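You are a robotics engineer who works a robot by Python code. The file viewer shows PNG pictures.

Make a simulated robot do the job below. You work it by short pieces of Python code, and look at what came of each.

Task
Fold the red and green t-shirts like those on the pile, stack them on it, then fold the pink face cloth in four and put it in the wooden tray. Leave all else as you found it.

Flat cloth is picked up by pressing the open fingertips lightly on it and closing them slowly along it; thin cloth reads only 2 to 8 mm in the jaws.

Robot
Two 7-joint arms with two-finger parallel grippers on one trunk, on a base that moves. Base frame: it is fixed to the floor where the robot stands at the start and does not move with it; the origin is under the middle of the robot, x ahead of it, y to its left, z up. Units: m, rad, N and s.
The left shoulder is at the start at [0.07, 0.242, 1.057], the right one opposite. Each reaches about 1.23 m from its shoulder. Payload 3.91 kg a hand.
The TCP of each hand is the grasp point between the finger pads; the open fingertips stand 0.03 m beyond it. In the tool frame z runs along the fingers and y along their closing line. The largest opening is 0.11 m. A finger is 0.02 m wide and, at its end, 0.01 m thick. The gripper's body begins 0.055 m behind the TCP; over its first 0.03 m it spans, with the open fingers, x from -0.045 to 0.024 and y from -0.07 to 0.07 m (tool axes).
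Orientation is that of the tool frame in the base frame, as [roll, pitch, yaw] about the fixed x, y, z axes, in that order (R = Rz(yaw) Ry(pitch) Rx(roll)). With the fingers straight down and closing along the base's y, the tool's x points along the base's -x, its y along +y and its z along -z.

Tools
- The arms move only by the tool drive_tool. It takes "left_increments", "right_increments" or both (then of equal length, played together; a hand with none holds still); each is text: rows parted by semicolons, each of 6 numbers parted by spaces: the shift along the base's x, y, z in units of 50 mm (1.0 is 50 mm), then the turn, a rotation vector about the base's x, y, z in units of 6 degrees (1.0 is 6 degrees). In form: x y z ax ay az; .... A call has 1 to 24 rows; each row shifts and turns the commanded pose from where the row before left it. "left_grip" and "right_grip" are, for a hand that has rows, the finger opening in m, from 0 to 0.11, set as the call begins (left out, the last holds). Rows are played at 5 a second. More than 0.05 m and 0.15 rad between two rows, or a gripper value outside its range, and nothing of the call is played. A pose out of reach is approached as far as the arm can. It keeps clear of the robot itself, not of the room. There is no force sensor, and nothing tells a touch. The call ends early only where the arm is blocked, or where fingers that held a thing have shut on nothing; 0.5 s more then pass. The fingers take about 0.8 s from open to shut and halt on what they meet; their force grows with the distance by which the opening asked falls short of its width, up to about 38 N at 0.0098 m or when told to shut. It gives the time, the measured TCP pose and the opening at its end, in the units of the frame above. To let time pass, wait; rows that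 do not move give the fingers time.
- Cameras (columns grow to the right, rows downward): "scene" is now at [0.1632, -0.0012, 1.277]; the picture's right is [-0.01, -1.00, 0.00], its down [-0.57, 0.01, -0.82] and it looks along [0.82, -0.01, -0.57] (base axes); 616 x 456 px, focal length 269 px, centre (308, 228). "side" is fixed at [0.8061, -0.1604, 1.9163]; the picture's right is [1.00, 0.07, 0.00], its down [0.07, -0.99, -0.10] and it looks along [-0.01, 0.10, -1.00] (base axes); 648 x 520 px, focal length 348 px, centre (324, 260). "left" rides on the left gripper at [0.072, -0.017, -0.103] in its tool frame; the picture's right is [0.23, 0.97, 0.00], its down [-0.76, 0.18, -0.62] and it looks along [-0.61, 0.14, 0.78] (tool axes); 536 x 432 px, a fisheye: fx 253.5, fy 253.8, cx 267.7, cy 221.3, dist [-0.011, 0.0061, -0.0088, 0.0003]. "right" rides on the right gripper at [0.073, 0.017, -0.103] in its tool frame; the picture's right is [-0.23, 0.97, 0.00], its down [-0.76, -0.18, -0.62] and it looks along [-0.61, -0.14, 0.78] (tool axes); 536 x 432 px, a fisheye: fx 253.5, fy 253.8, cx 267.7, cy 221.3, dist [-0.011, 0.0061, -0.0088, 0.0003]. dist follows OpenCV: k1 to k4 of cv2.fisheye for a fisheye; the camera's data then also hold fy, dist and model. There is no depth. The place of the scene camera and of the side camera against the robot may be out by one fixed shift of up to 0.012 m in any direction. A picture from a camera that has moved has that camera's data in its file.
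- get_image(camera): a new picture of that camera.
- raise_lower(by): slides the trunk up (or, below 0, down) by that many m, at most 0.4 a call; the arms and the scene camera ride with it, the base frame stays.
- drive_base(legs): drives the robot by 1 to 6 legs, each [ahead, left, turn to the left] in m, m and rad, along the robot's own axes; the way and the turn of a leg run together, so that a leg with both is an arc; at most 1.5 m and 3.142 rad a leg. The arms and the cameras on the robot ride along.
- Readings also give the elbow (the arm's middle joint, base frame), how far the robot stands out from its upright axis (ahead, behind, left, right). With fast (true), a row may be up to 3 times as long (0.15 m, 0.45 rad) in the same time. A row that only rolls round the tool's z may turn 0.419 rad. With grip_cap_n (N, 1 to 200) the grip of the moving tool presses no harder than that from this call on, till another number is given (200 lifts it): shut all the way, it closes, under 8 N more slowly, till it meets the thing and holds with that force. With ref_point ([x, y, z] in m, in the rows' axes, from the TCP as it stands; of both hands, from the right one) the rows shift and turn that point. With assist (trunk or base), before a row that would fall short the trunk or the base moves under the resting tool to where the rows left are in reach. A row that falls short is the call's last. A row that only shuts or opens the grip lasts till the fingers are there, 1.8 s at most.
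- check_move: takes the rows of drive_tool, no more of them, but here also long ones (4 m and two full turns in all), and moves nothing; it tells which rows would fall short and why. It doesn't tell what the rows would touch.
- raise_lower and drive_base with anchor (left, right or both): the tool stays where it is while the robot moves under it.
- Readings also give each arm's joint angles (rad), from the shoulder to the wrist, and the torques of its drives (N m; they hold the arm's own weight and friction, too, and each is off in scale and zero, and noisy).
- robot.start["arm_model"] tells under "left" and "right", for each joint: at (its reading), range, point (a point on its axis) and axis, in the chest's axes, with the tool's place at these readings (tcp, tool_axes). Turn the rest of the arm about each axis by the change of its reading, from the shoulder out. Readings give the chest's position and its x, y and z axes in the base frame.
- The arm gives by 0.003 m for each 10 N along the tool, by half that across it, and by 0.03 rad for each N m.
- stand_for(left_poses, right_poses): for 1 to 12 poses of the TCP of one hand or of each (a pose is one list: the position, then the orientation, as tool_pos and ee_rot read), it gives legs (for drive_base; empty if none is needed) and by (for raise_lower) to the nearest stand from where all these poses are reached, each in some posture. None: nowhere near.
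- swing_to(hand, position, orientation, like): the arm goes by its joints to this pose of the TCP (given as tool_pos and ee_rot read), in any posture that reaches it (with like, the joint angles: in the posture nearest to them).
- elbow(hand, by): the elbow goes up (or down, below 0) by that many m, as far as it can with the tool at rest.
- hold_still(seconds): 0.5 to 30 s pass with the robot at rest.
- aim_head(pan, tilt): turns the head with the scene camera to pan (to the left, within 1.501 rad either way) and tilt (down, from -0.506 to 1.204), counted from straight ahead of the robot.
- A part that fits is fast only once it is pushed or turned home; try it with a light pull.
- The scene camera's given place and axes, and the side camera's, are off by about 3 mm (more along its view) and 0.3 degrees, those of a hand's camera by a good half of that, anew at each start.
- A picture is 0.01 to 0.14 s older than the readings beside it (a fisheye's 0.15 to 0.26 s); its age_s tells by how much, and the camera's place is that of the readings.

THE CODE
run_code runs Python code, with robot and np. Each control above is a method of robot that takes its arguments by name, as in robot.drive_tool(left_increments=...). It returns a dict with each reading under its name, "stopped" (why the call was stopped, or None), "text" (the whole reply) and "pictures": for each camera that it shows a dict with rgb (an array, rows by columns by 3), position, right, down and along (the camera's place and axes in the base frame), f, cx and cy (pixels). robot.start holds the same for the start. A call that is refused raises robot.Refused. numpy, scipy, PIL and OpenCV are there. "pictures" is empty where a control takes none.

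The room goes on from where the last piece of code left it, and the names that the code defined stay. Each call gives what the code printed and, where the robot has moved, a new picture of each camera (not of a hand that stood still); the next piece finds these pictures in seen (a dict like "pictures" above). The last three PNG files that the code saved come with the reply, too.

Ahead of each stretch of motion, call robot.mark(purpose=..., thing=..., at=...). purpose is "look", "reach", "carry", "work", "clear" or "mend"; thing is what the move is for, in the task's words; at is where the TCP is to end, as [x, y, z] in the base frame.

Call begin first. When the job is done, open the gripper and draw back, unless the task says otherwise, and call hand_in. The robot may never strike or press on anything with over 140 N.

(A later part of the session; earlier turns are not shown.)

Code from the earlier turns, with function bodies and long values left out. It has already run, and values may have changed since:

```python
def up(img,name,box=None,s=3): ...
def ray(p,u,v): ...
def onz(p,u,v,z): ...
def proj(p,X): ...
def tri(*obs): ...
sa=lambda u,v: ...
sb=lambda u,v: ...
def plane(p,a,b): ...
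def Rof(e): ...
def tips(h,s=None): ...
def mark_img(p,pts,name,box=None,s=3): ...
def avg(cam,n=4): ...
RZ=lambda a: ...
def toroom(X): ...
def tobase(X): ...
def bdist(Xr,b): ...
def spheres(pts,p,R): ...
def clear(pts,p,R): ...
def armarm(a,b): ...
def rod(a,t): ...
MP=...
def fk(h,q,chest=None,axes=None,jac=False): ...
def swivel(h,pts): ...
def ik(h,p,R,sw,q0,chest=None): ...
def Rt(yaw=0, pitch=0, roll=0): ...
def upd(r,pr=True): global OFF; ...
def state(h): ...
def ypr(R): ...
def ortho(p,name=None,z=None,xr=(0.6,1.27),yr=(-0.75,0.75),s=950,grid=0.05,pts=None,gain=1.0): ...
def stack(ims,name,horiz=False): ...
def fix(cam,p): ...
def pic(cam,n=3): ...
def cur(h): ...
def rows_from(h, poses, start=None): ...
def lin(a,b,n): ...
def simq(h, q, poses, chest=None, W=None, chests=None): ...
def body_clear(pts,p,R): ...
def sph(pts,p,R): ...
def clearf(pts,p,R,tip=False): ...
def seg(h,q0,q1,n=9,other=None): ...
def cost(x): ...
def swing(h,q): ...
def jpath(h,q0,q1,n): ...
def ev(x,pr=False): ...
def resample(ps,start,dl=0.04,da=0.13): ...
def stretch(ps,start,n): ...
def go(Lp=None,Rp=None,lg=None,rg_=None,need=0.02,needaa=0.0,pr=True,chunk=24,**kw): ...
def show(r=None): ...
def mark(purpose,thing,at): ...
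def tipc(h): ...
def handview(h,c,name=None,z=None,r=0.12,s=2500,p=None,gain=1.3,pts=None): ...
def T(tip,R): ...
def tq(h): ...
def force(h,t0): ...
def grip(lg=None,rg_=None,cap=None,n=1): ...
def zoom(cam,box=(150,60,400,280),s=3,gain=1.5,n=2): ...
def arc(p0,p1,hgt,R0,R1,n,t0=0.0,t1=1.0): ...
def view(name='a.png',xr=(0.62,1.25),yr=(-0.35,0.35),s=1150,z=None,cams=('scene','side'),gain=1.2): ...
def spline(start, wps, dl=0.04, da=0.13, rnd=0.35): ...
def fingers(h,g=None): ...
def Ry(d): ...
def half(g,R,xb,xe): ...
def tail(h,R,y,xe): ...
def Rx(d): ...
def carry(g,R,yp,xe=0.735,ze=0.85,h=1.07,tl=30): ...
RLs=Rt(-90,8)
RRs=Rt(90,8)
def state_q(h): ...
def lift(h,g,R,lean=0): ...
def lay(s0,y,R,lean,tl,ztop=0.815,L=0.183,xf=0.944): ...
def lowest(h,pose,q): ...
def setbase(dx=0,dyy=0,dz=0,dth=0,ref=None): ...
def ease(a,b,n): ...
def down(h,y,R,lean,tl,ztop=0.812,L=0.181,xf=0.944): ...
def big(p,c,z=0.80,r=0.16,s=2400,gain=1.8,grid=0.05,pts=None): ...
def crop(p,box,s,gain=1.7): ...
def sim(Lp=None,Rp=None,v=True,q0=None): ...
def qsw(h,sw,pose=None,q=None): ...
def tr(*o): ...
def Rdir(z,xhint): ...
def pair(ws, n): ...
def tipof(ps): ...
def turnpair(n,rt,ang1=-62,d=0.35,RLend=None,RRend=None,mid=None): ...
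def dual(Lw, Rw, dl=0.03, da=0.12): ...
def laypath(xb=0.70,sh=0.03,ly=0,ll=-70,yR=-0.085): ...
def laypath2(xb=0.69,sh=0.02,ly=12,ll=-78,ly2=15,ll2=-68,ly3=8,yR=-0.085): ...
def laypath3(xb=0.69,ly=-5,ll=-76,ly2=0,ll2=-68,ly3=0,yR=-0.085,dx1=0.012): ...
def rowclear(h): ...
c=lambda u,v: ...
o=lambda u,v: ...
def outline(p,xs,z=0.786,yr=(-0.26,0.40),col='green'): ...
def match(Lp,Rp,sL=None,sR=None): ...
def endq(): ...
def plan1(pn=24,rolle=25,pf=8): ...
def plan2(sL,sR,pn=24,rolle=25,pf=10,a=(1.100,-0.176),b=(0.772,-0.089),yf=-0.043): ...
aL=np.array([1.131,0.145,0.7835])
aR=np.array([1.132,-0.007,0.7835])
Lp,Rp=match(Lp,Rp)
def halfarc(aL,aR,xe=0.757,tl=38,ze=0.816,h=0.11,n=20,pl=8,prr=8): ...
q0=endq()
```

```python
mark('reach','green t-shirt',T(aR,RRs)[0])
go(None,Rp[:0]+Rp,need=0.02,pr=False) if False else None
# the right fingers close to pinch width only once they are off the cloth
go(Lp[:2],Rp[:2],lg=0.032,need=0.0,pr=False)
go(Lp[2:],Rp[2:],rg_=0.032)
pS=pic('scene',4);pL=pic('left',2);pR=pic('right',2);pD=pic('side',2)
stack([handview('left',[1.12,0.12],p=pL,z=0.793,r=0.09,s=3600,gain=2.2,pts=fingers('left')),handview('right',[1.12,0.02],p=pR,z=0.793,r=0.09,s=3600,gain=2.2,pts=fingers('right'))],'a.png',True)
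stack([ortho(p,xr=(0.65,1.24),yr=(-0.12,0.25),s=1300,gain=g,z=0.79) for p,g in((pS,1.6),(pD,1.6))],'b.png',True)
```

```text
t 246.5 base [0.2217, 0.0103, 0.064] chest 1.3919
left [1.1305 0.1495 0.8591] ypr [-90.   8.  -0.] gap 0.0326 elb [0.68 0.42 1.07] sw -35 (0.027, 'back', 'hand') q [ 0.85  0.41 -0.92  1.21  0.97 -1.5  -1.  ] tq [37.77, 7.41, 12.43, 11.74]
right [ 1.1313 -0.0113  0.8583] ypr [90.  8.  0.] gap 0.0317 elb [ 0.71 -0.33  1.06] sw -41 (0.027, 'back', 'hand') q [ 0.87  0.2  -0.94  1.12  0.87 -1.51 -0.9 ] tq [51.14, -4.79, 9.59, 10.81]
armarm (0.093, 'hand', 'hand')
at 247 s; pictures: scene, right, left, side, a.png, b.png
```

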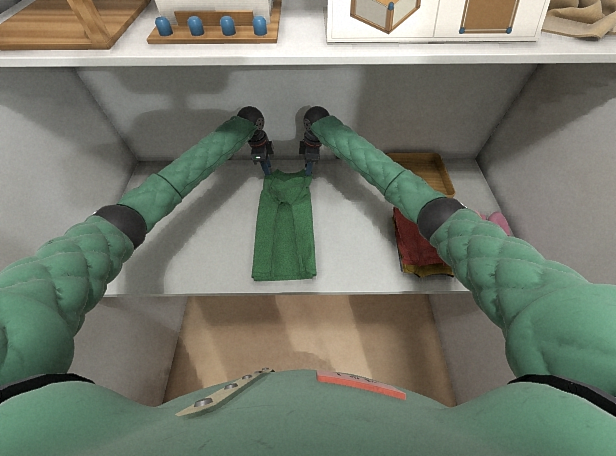

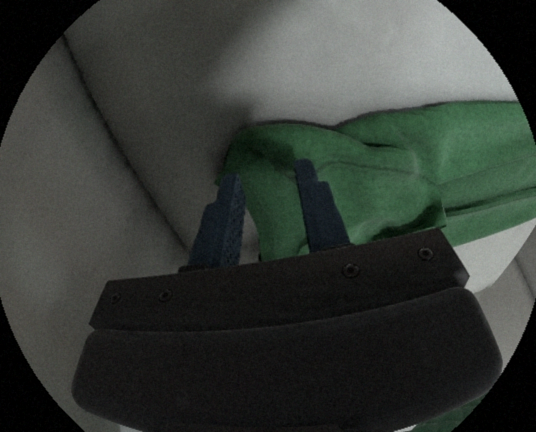

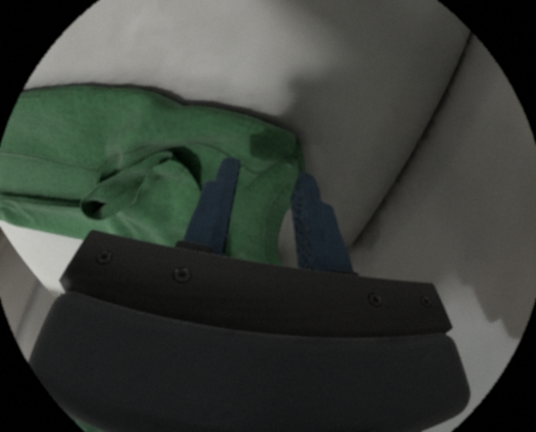

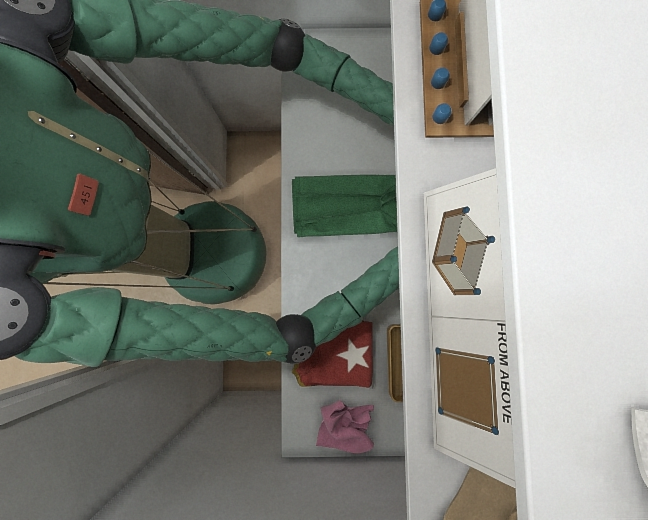

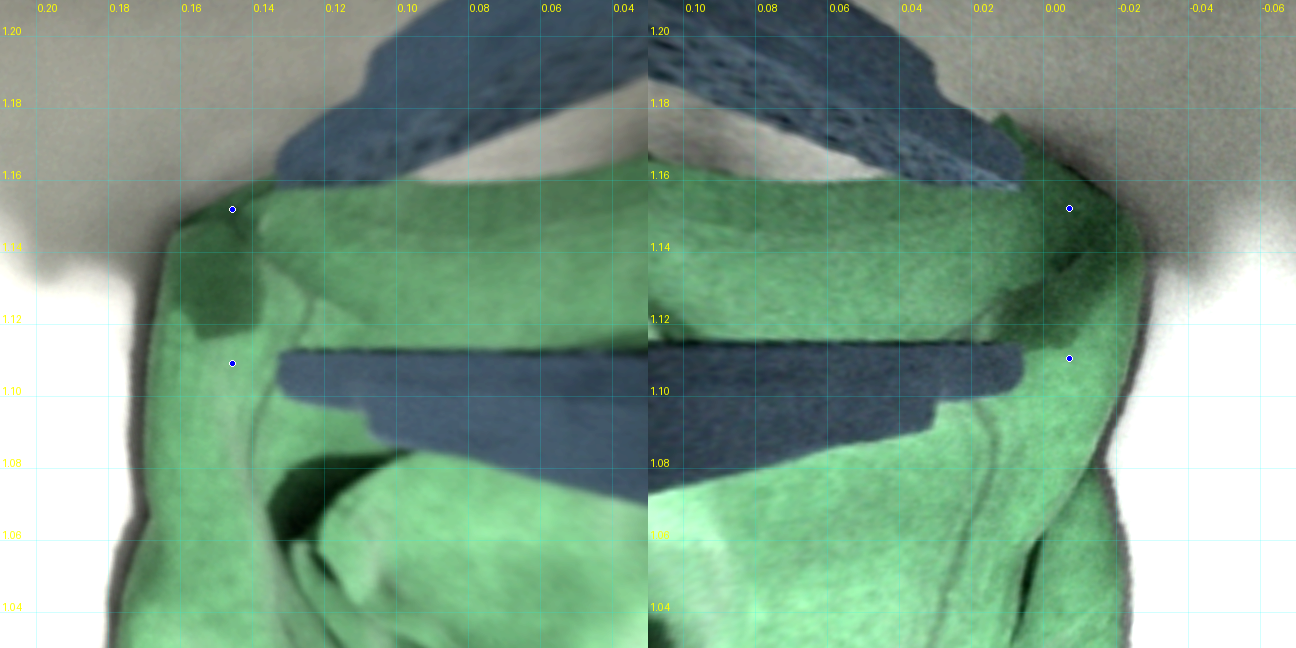

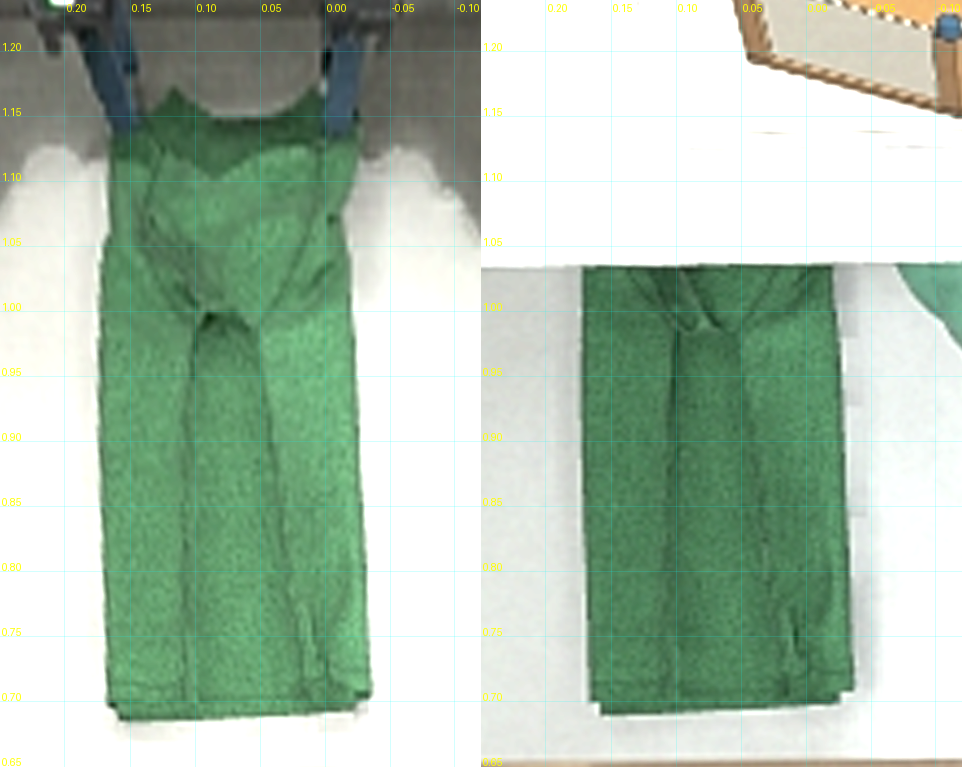

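```python
aL=np.array([1.134,0.146,0.7835]);aR=np.array([1.138,-0.006,0.7835])
t0L,t0R=tq('left'),tq('right')
go(ease(cur('left'),T(aL,RLs),4),ease(cur('right'),T(aR,RRs),4),need=0.0,pr=False)
print(force('left',t0L),force('right',t0R),tipc('left'),tipc('right'))
grip(0,0,cap=7)
pS=pic('scene',4);pL=pic('left',2);pR=pic('right',2);pD=pic('side',4)
stack([crop(pL,(130,70,370,250),3.4,2.2),crop(pR,(170,70,410,250),3.4,2.2)],'b.png',True)
stack([ortho(p,xr=(0.65,1.24),yr=(-0.12,0.25),s=1300,gain=g,z=0.79) for p,g in((pS,1.6),(pD,1.6))],'a.png',True)
```

```text
[-3.5  1.3  6.9] [-3.6 -1.5  6.6] [1.13490154 0.14589707 0.78509772] [ 1.13886193 -0.0053823   0.78519772]
t 250.4 gaps 0.0053 0.0013 None
at 251 s; pictures: scene, right, left, side, b.png, a.png
```

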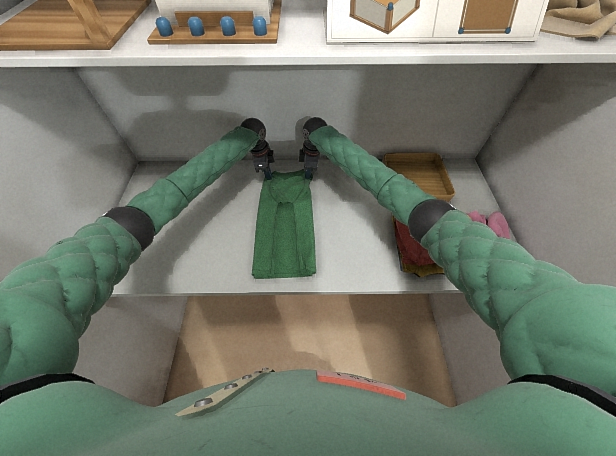

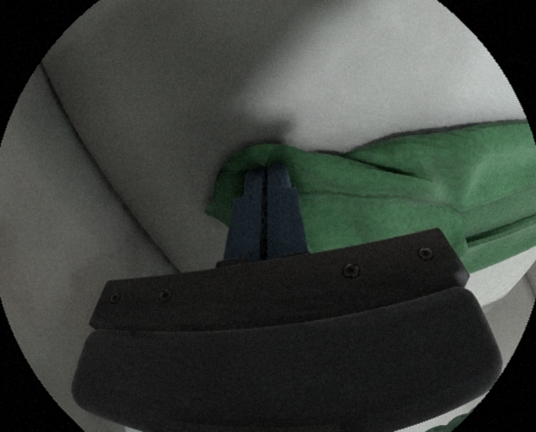

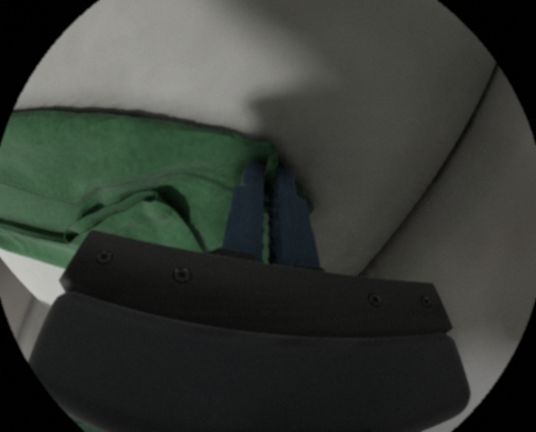

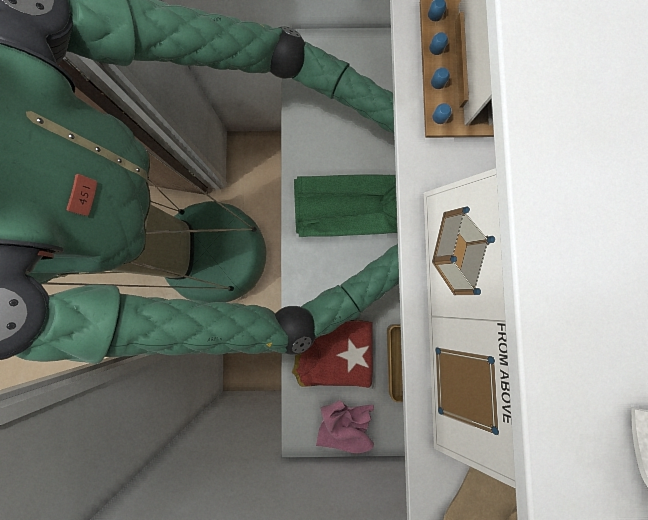

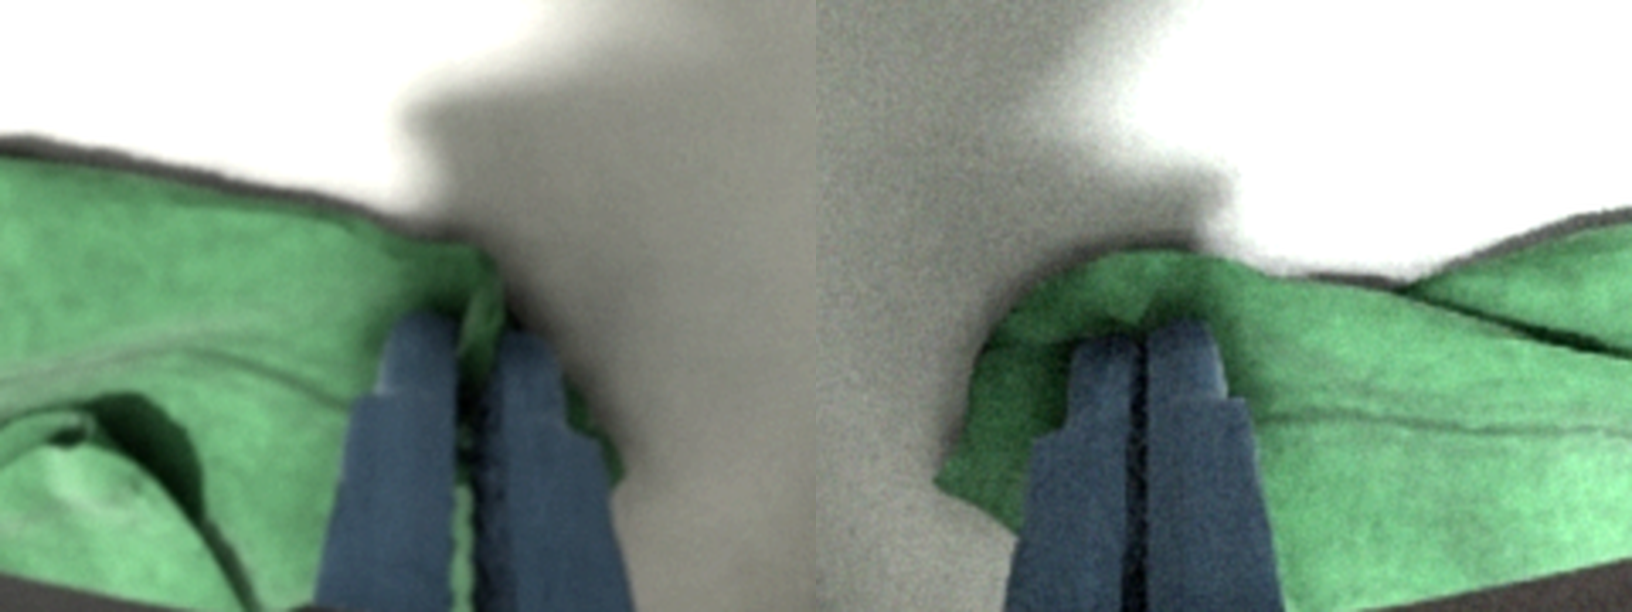

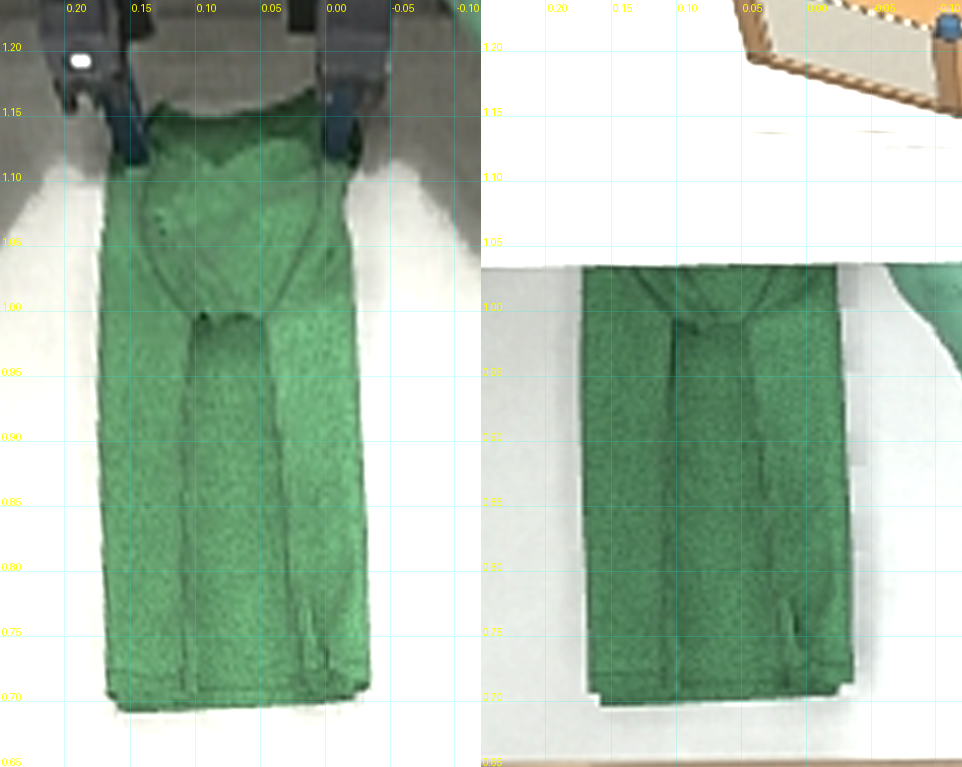

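```python
mark('mend','green t-shirt',T(aR,RRs)[0])
grip(rg_=0.014)
go(None,ease(cur('right'),T([1.139,-0.007,0.806],RRs),2),rg_=0.02,need=0.0,pr=False)
grip(rg_=0.044)
pR=pic('right',2)
stack([handview('right',[1.12,0.02],p=pR,z=0.79,r=0.09,s=3600,gain=2.2,pts=fingers('right')),crop(pR,(170,70,410,250),3.4,2.2)],'a.png',True)
```

```text
t 251.3 gaps 0.0053 0.0136 None
t 253.0 gaps 0.0053 0.0436 None
at 254 s; pictures: scene, right, side, a.png
```

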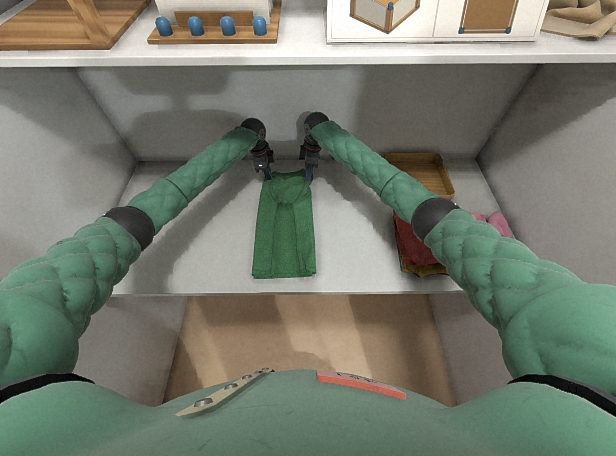

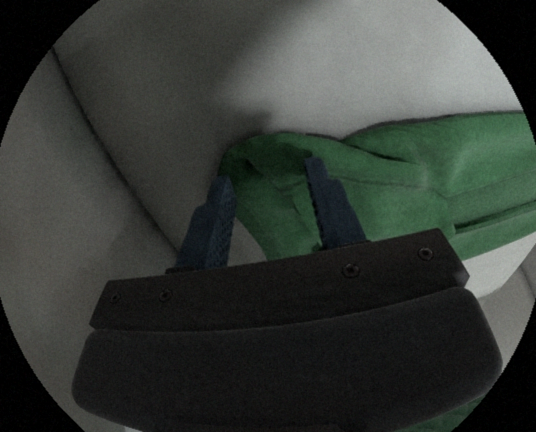

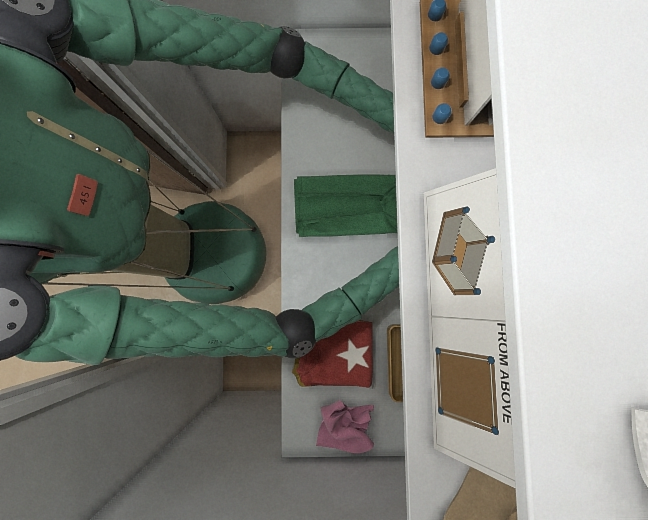

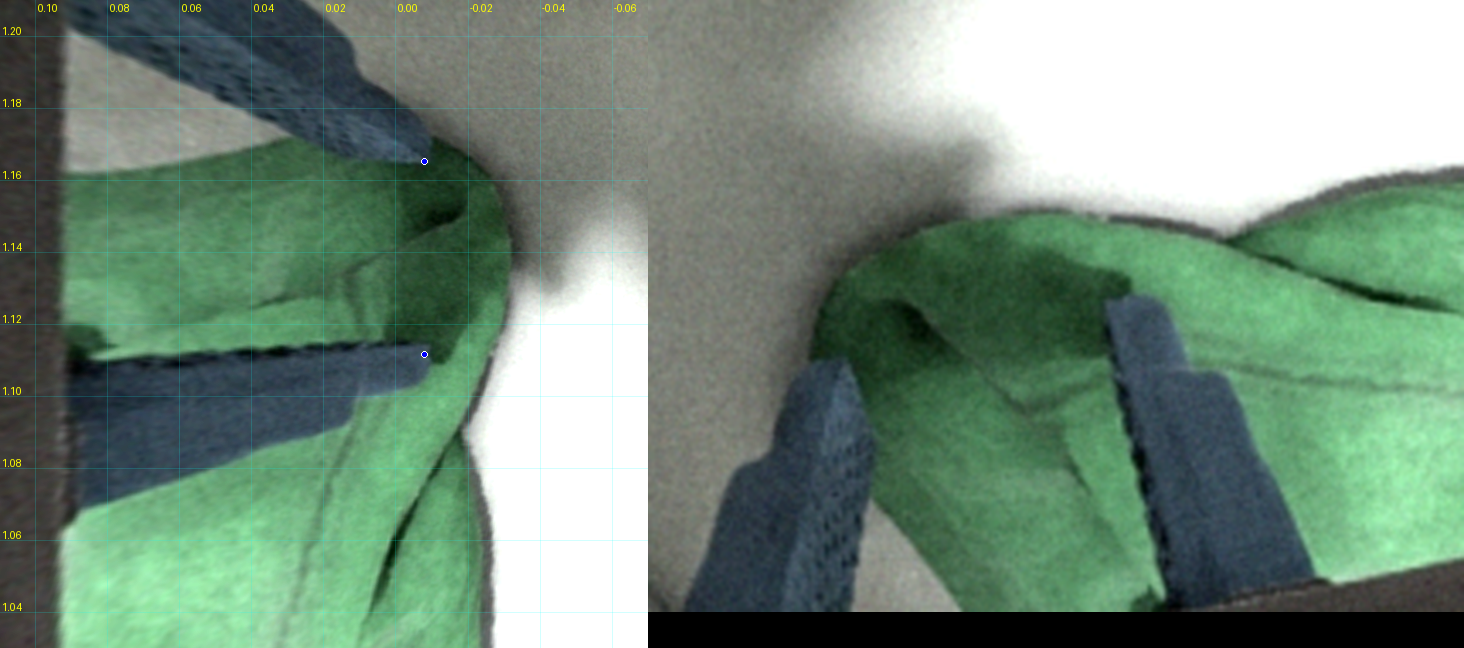

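```python
aR=np.array([1.145,-0.011,0.7835])
go(None,ease(cur('right'),T(aR,RRs),4),rg_=0.048,need=0.0,pr=False)
print(tipc('right'))
grip(rg_=0,cap=7)
pS=pic('scene',4);pL=pic('left',2);pR=pic('right',2);pD=pic('side',4)
stack([crop(pL,(130,70,370,250),3.4,2.2),crop(pR,(170,70,410,250),3.4,2.2)],'b.png',True)
stack([ortho(p,xr=(0.65,1.24),yr=(-0.12,0.25),s=1300,gain=g,z=0.79) for p,g in((pS,1.6),(pD,1.6))],'a.png',True)
```

```text
[ 1.14500709 -0.01049204  0.78508524]
t 258.5 gaps 0.0053 0.0057 None
at 262 s; pictures: scene, right, side, b.png, a.png
```

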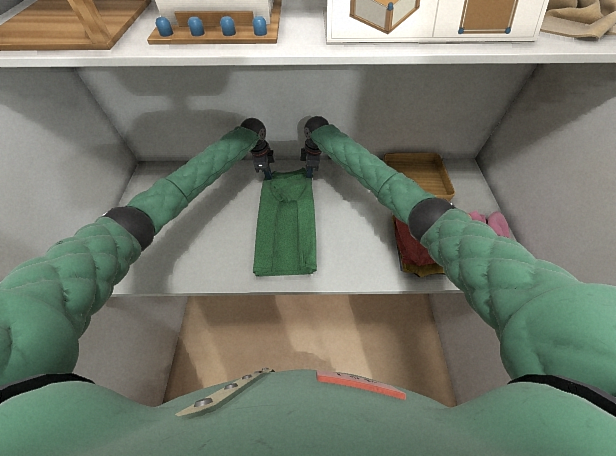

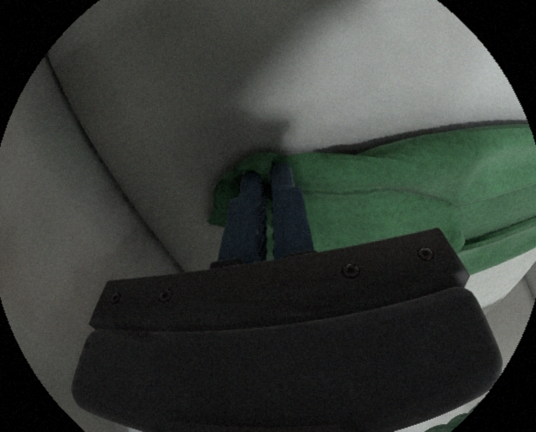

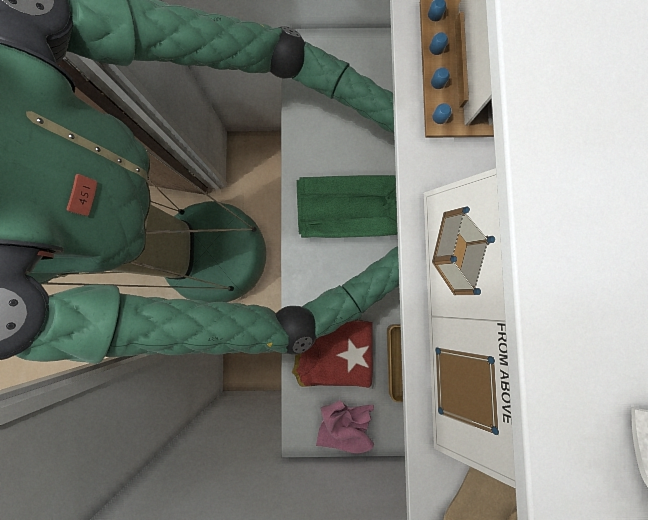

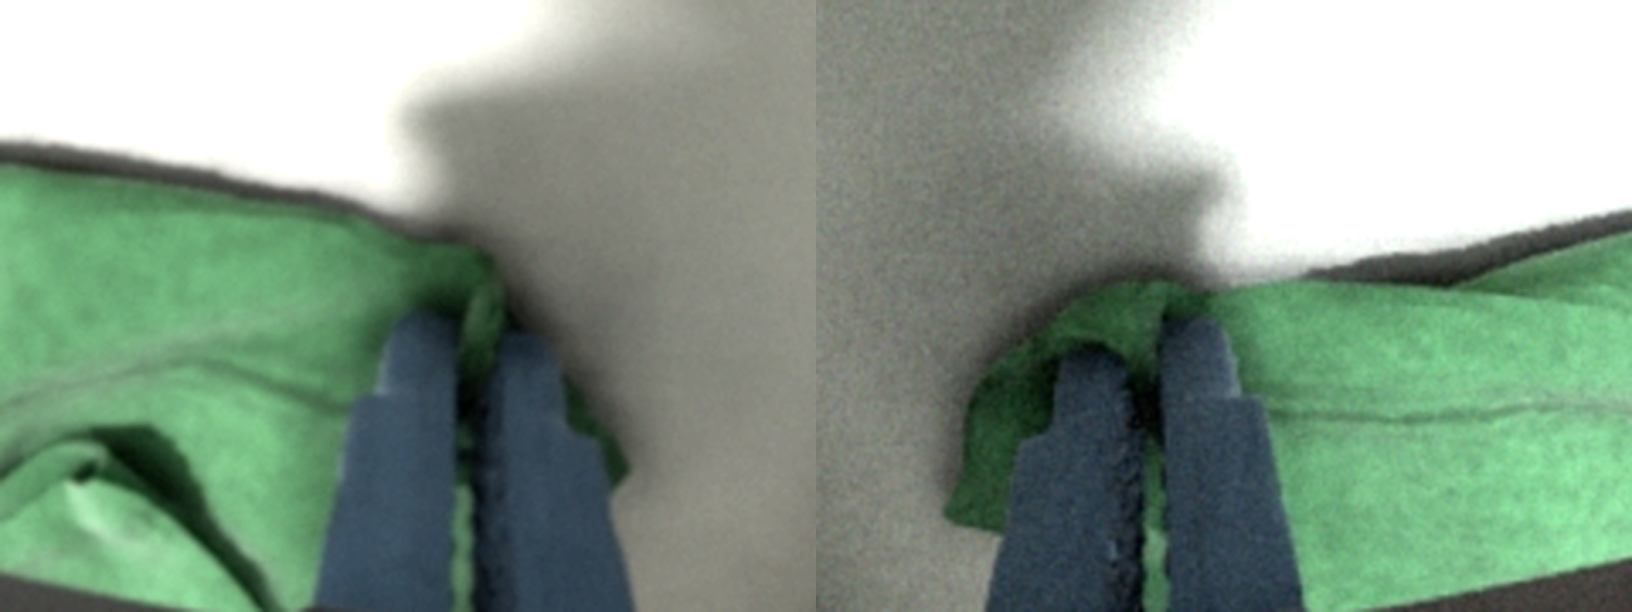

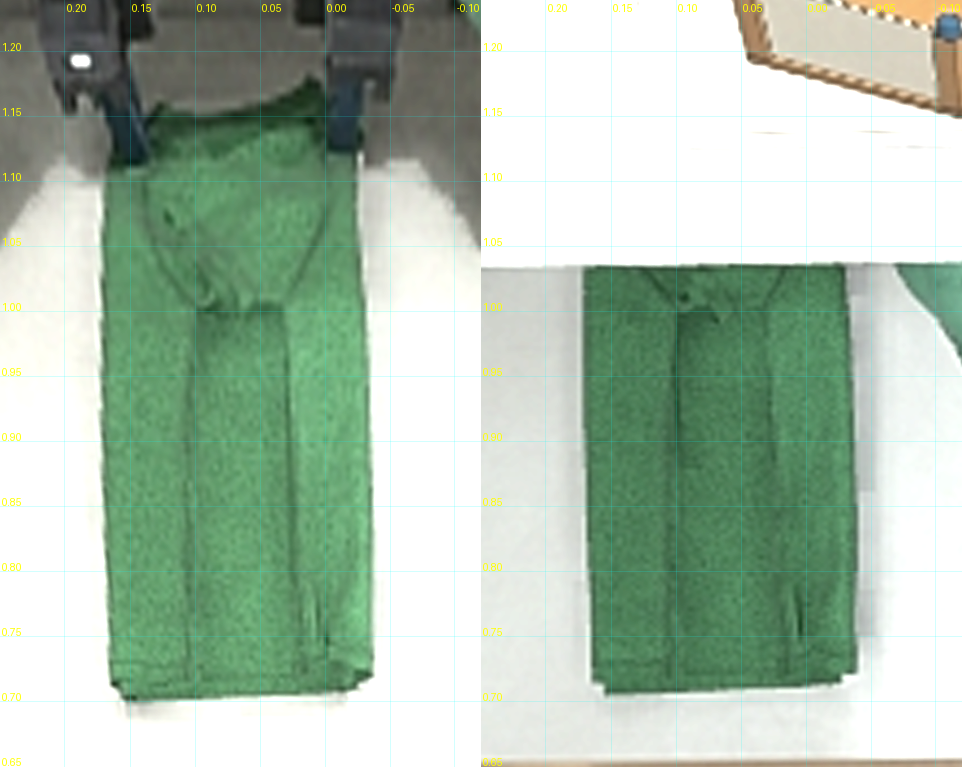

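```python
aL=tipc('left');aR=tipc('right');aL[2]=aR[2]=0.7845
n=21
Lp=arc(aL,[0.762,aL[1]-0.004,0.817],0.11,RLs,Ry(34)@Rt(-90,-4),n);Rp=arc(aR,[0.770,aR[1]-0.003,0.817],0.11,RRs,Ry(34)@Rt(90,14),n)
sim(Lp,Rp)
mark('work','green t-shirt',Lp[-1][0])
go(Lp,Rp,need=0.01,grip_cap_n=28)
pS=pic('scene',4);pL=pic('left',2);pR=pic('right',2);pD=pic('side',4)
stack([crop(pL,(0,30,400,250),2.2,2.0),crop(pR,(136,30,536,250),2.2,2.0)],'b.png',True)
stack([ortho(p,xr=(0.65,1.05),yr=(-0.12,0.25),s=1800,gain=g,z=0.795) for p,g in((pS,1.6),(pD,1.6))],'a.png',True)
```

```text
left n 21 clear (0.025, 'back', 'hand', 0) body 0.14 err 0.000 lim q4 0.24 q [ 0.38  0.78 -1.17  2.23  0.05 -1.5  -0.29] elb [0.46 0.59 1.02] sw -29
right n 21 clear (0.015, 'back', 'hand', 0) body 0.12 err 0.000 lim q4 0.31 q [ 0.33  0.6  -1.11  2.16  0.1  -1.28 -0.39] elb [ 0.46 -0.53  0.96] sw -42
armarm (0.084, 'hand', 'hand', 19)
t 266.8 base [0.2217, 0.0103, 0.064] chest 1.3919
left [0.7445 0.1396 0.8392] ypr [-87.  -3.  34.] gap 0.004 elb [0.45 0.59 1.02] sw -29 (0.042, 'ljamb', 'up') q [ 0.37  0.78 -1.17  2.21  0.04 -1.48 -0.28] tq [16.26, 22.14, 9.13, 14.81]
right [ 0.7532 -0.0223  0.8391] ypr [ 98.  12. -35.] gap 0.0029 elb [ 0.45 -0.53  0.96] sw -42 (0.047, 'rjamb', 'up') q [ 0.33  0.61 -1.12  2.14  0.09 -1.26 -0.38] tq [22.91, 5.07, 7.17, 13.85]
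armarm (0.086, 'hand', 'hand')
at 267 s; pictures: scene, right, left, side, b.png, a.png
```

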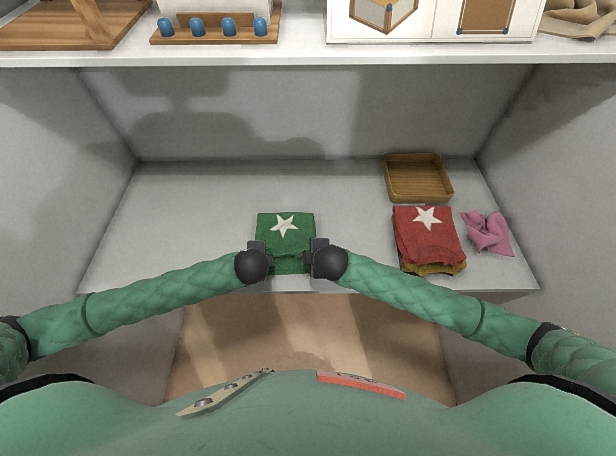

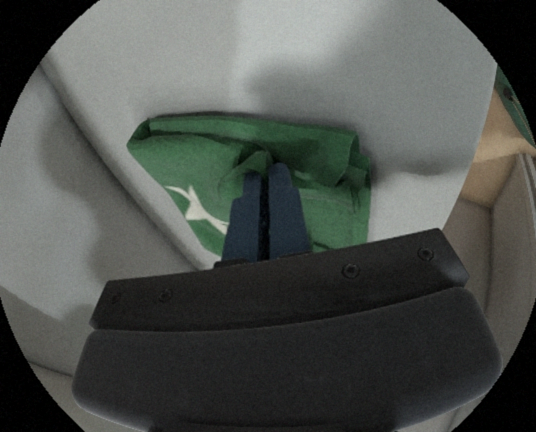

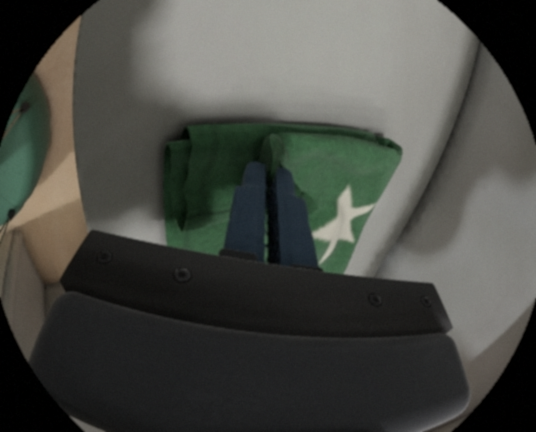

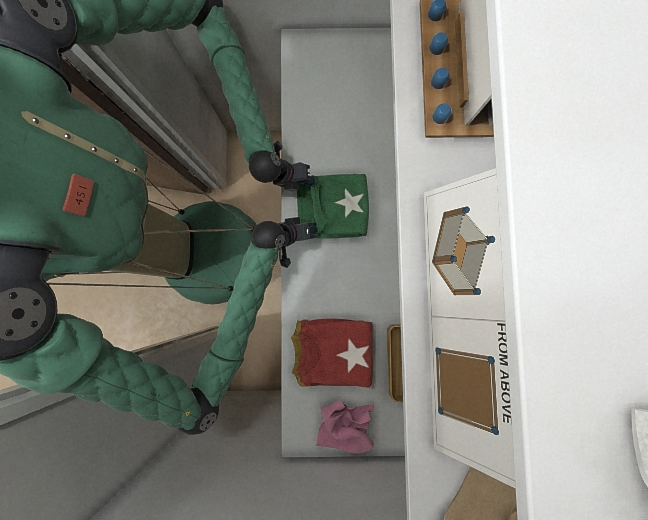

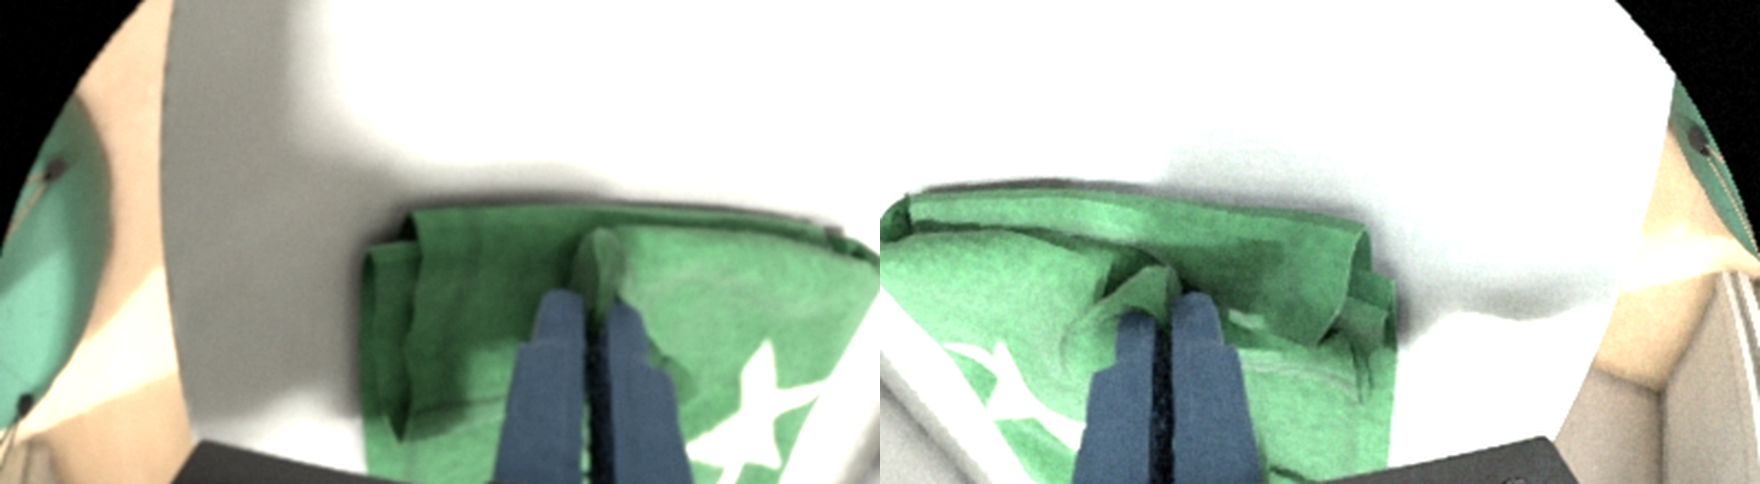

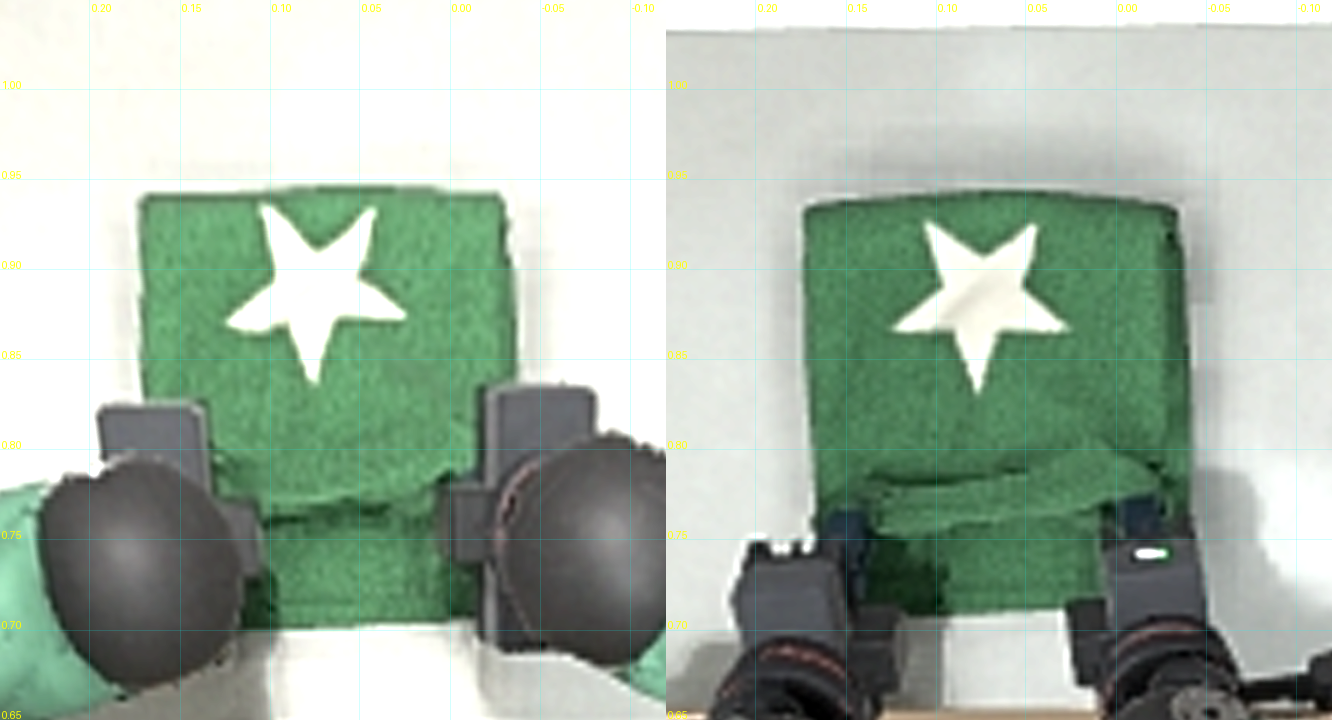

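```python
mark('clear','green t-shirt',[0.70,0.14,0.87])
grip(0.034,0.034)
pS=pic('scene',4);pL=pic('left',2);pR=pic('right',2);pD=pic('side',4)
stack([crop(pL,(140,100,410,280),3.2,2.0),crop(pR,(120,100,390,280),3.2,2.0)],'b.png',True)
stack([ortho(p,xr=(0.65,1.0),yr=(-0.1,0.23),s=2200,gain=g,z=0.805) for p,g in((pS,1.6),(pD,1.6))],'a.png',True)
```

```text
t 267.7 gaps 0.0341 0.0339 None
at 271 s; pictures: scene, right, left, side, b.png, a.png
```

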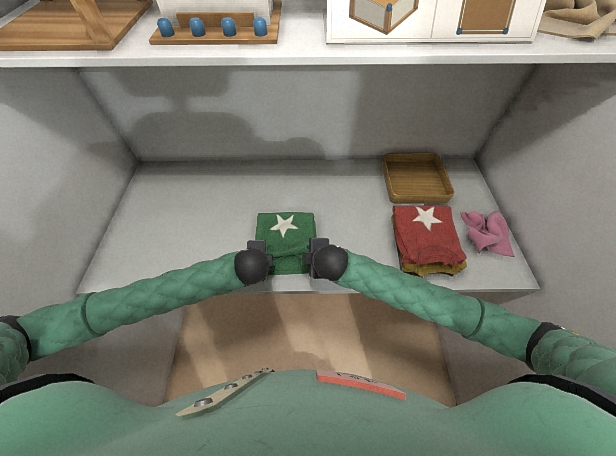

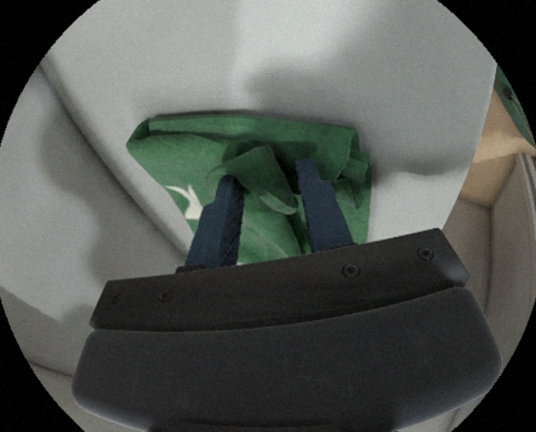

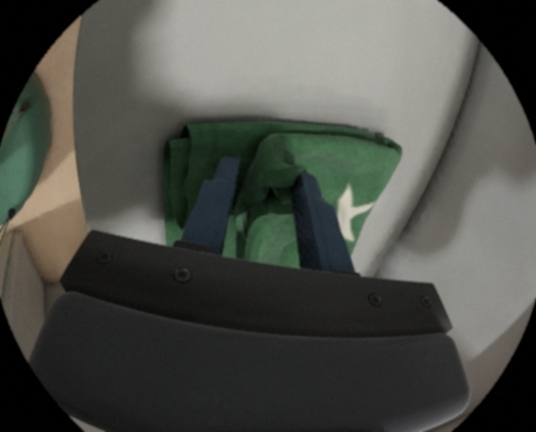

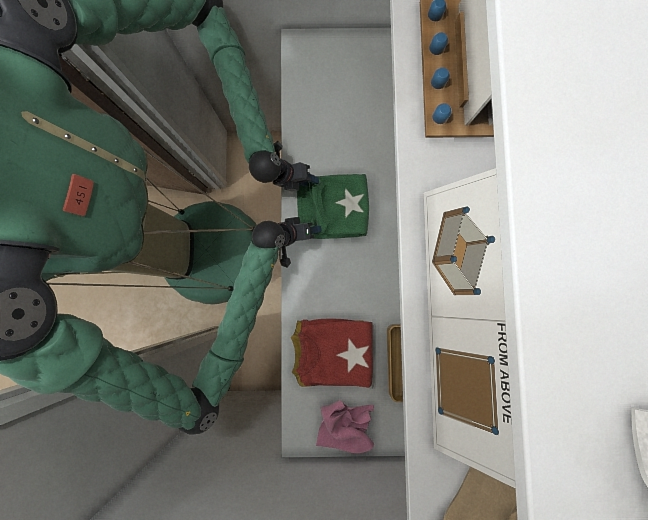

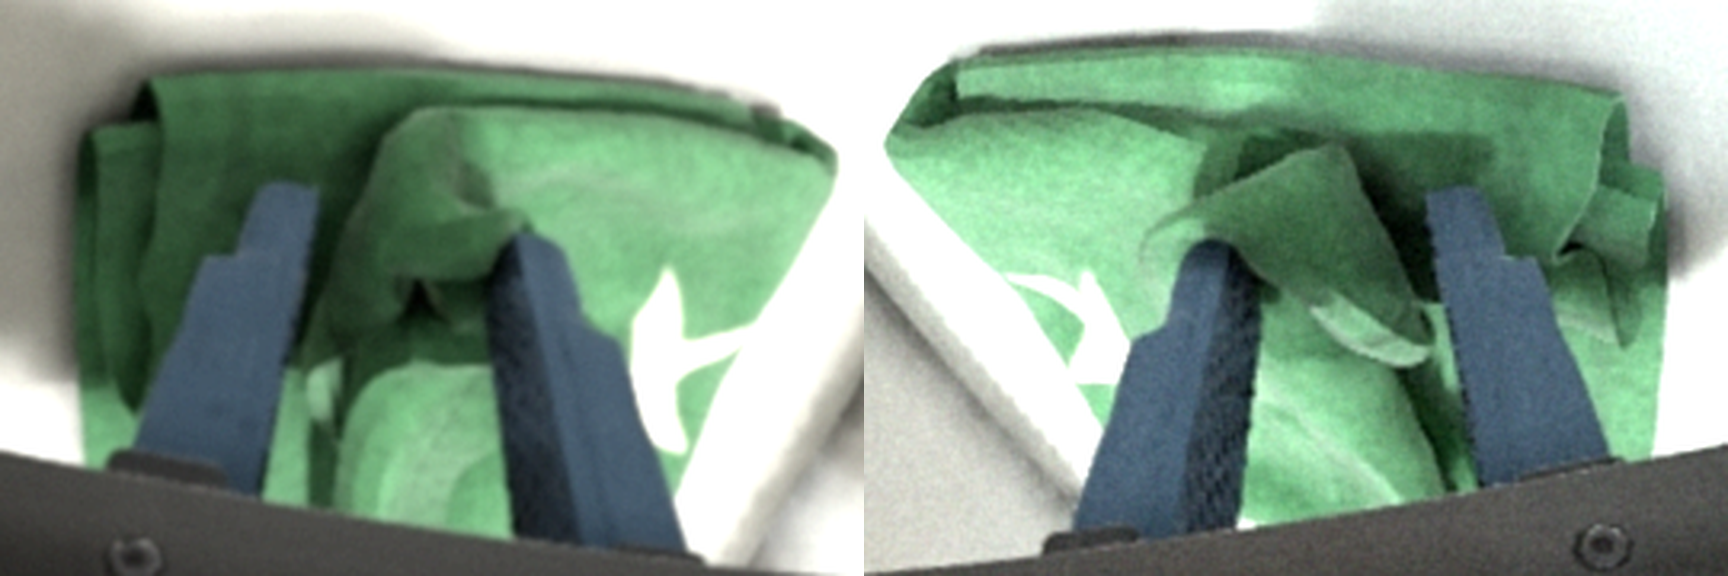

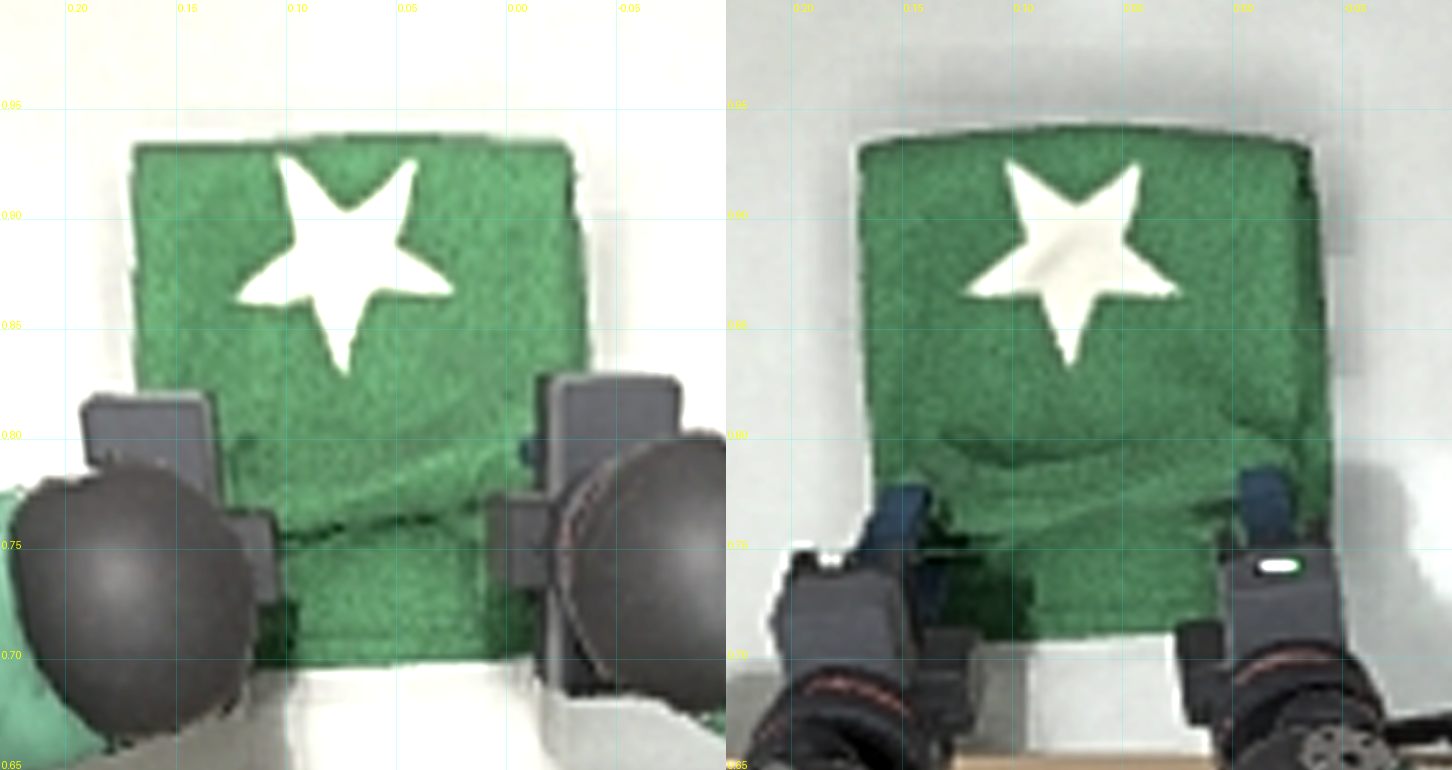

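```python
mark('work','green t-shirt',[0.79,0.135,0.865])
RLu=Rt(-90,2);RRu=Rt(90,10)
Lp=spline(cur('left'),[T([0.762,0.142,0.832],Ry(24)@Rt(-90,-2)),T([0.79,0.136,0.838],RLu)],dl=0.02,da=0.11)
Rp=spline(cur('right'),[T([0.770,-0.013,0.832],Ry(24)@Rt(90,12)),T([0.80,-0.003,0.838],RRu)],dl=0.02,da=0.11)
Lp,Rp=match(Lp,Rp);sim(Lp,Rp)
go(Lp,Rp,lg=0.044,rg_=0.044)
pS=pic('scene',4);pL=pic('left',2);pR=pic('right',2);pD=pic('side',4)
stack([crop(pL,(120,80,420,280),2.9,2.0),crop(pR,(110,80,410,280),2.9,2.0)],'b.png',True)
stack([ortho(p,xr=(0.65,1.0),yr=(-0.1,0.23),s=2200,gain=g,z=0.805) for p,g in((pS,1.6),(pD,1.6))],'a.png',True)
stack([ortho(p,xr=(0.68,0.88),yr=(-0.06,0.2),s=3200,gain=2.0,z=0.81,grid=0.02,pts=fingers(h)) for p,h in((pL,'left'),(pR,'right'))],'c.png',True)
```

```text
left n 6 clear (0.045, 'ljamb', 'up', 0) body 0.16 err 0.000 lim q4 0.29 q [ 0.53  0.72 -1.01  2.05  0.84 -1.65 -0.5 ] elb [0.52 0.57 1.03] sw -29
right n 6 clear (0.052, 'rjamb', 'up', 0) body 0.14 err 0.000 lim q6 0.35 q [ 0.51  0.47 -0.99  1.96  0.78 -1.65 -0.47] elb [ 0.54 -0.47  0.97] sw -43
armarm (0.072, 'hand', 'hand', 5)
t 273.6 base [0.2217, 0.0103, 0.064] chest 1.3918
left [0.7914 0.138  0.8656] ypr [-90.   2.   0.] gap 0.044 elb [0.52 0.57 1.03] sw -29 (0.062, 'ljamb', 'up') q [ 0.52  0.72 -1.01  2.06  0.83 -1.64 -0.5 ] tq [21.9, 18.69, 11.77, 12.67]
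right [ 0.8005 -0.0083  0.8667] ypr [90. 10. -0.] gap 0.044 elb [ 0.55 -0.47  0.97] sw -43 (0.075, 'rjamb', 'up') q [ 0.51  0.48 -1.    1.97  0.77 -1.65 -0.46] tq [31.78, 1.51, 9.44, 12.0]
armarm (0.073, 'hand', 'hand')
at 274 s; pictures: scene, right, left, side, b.png, a.png, c.png
```

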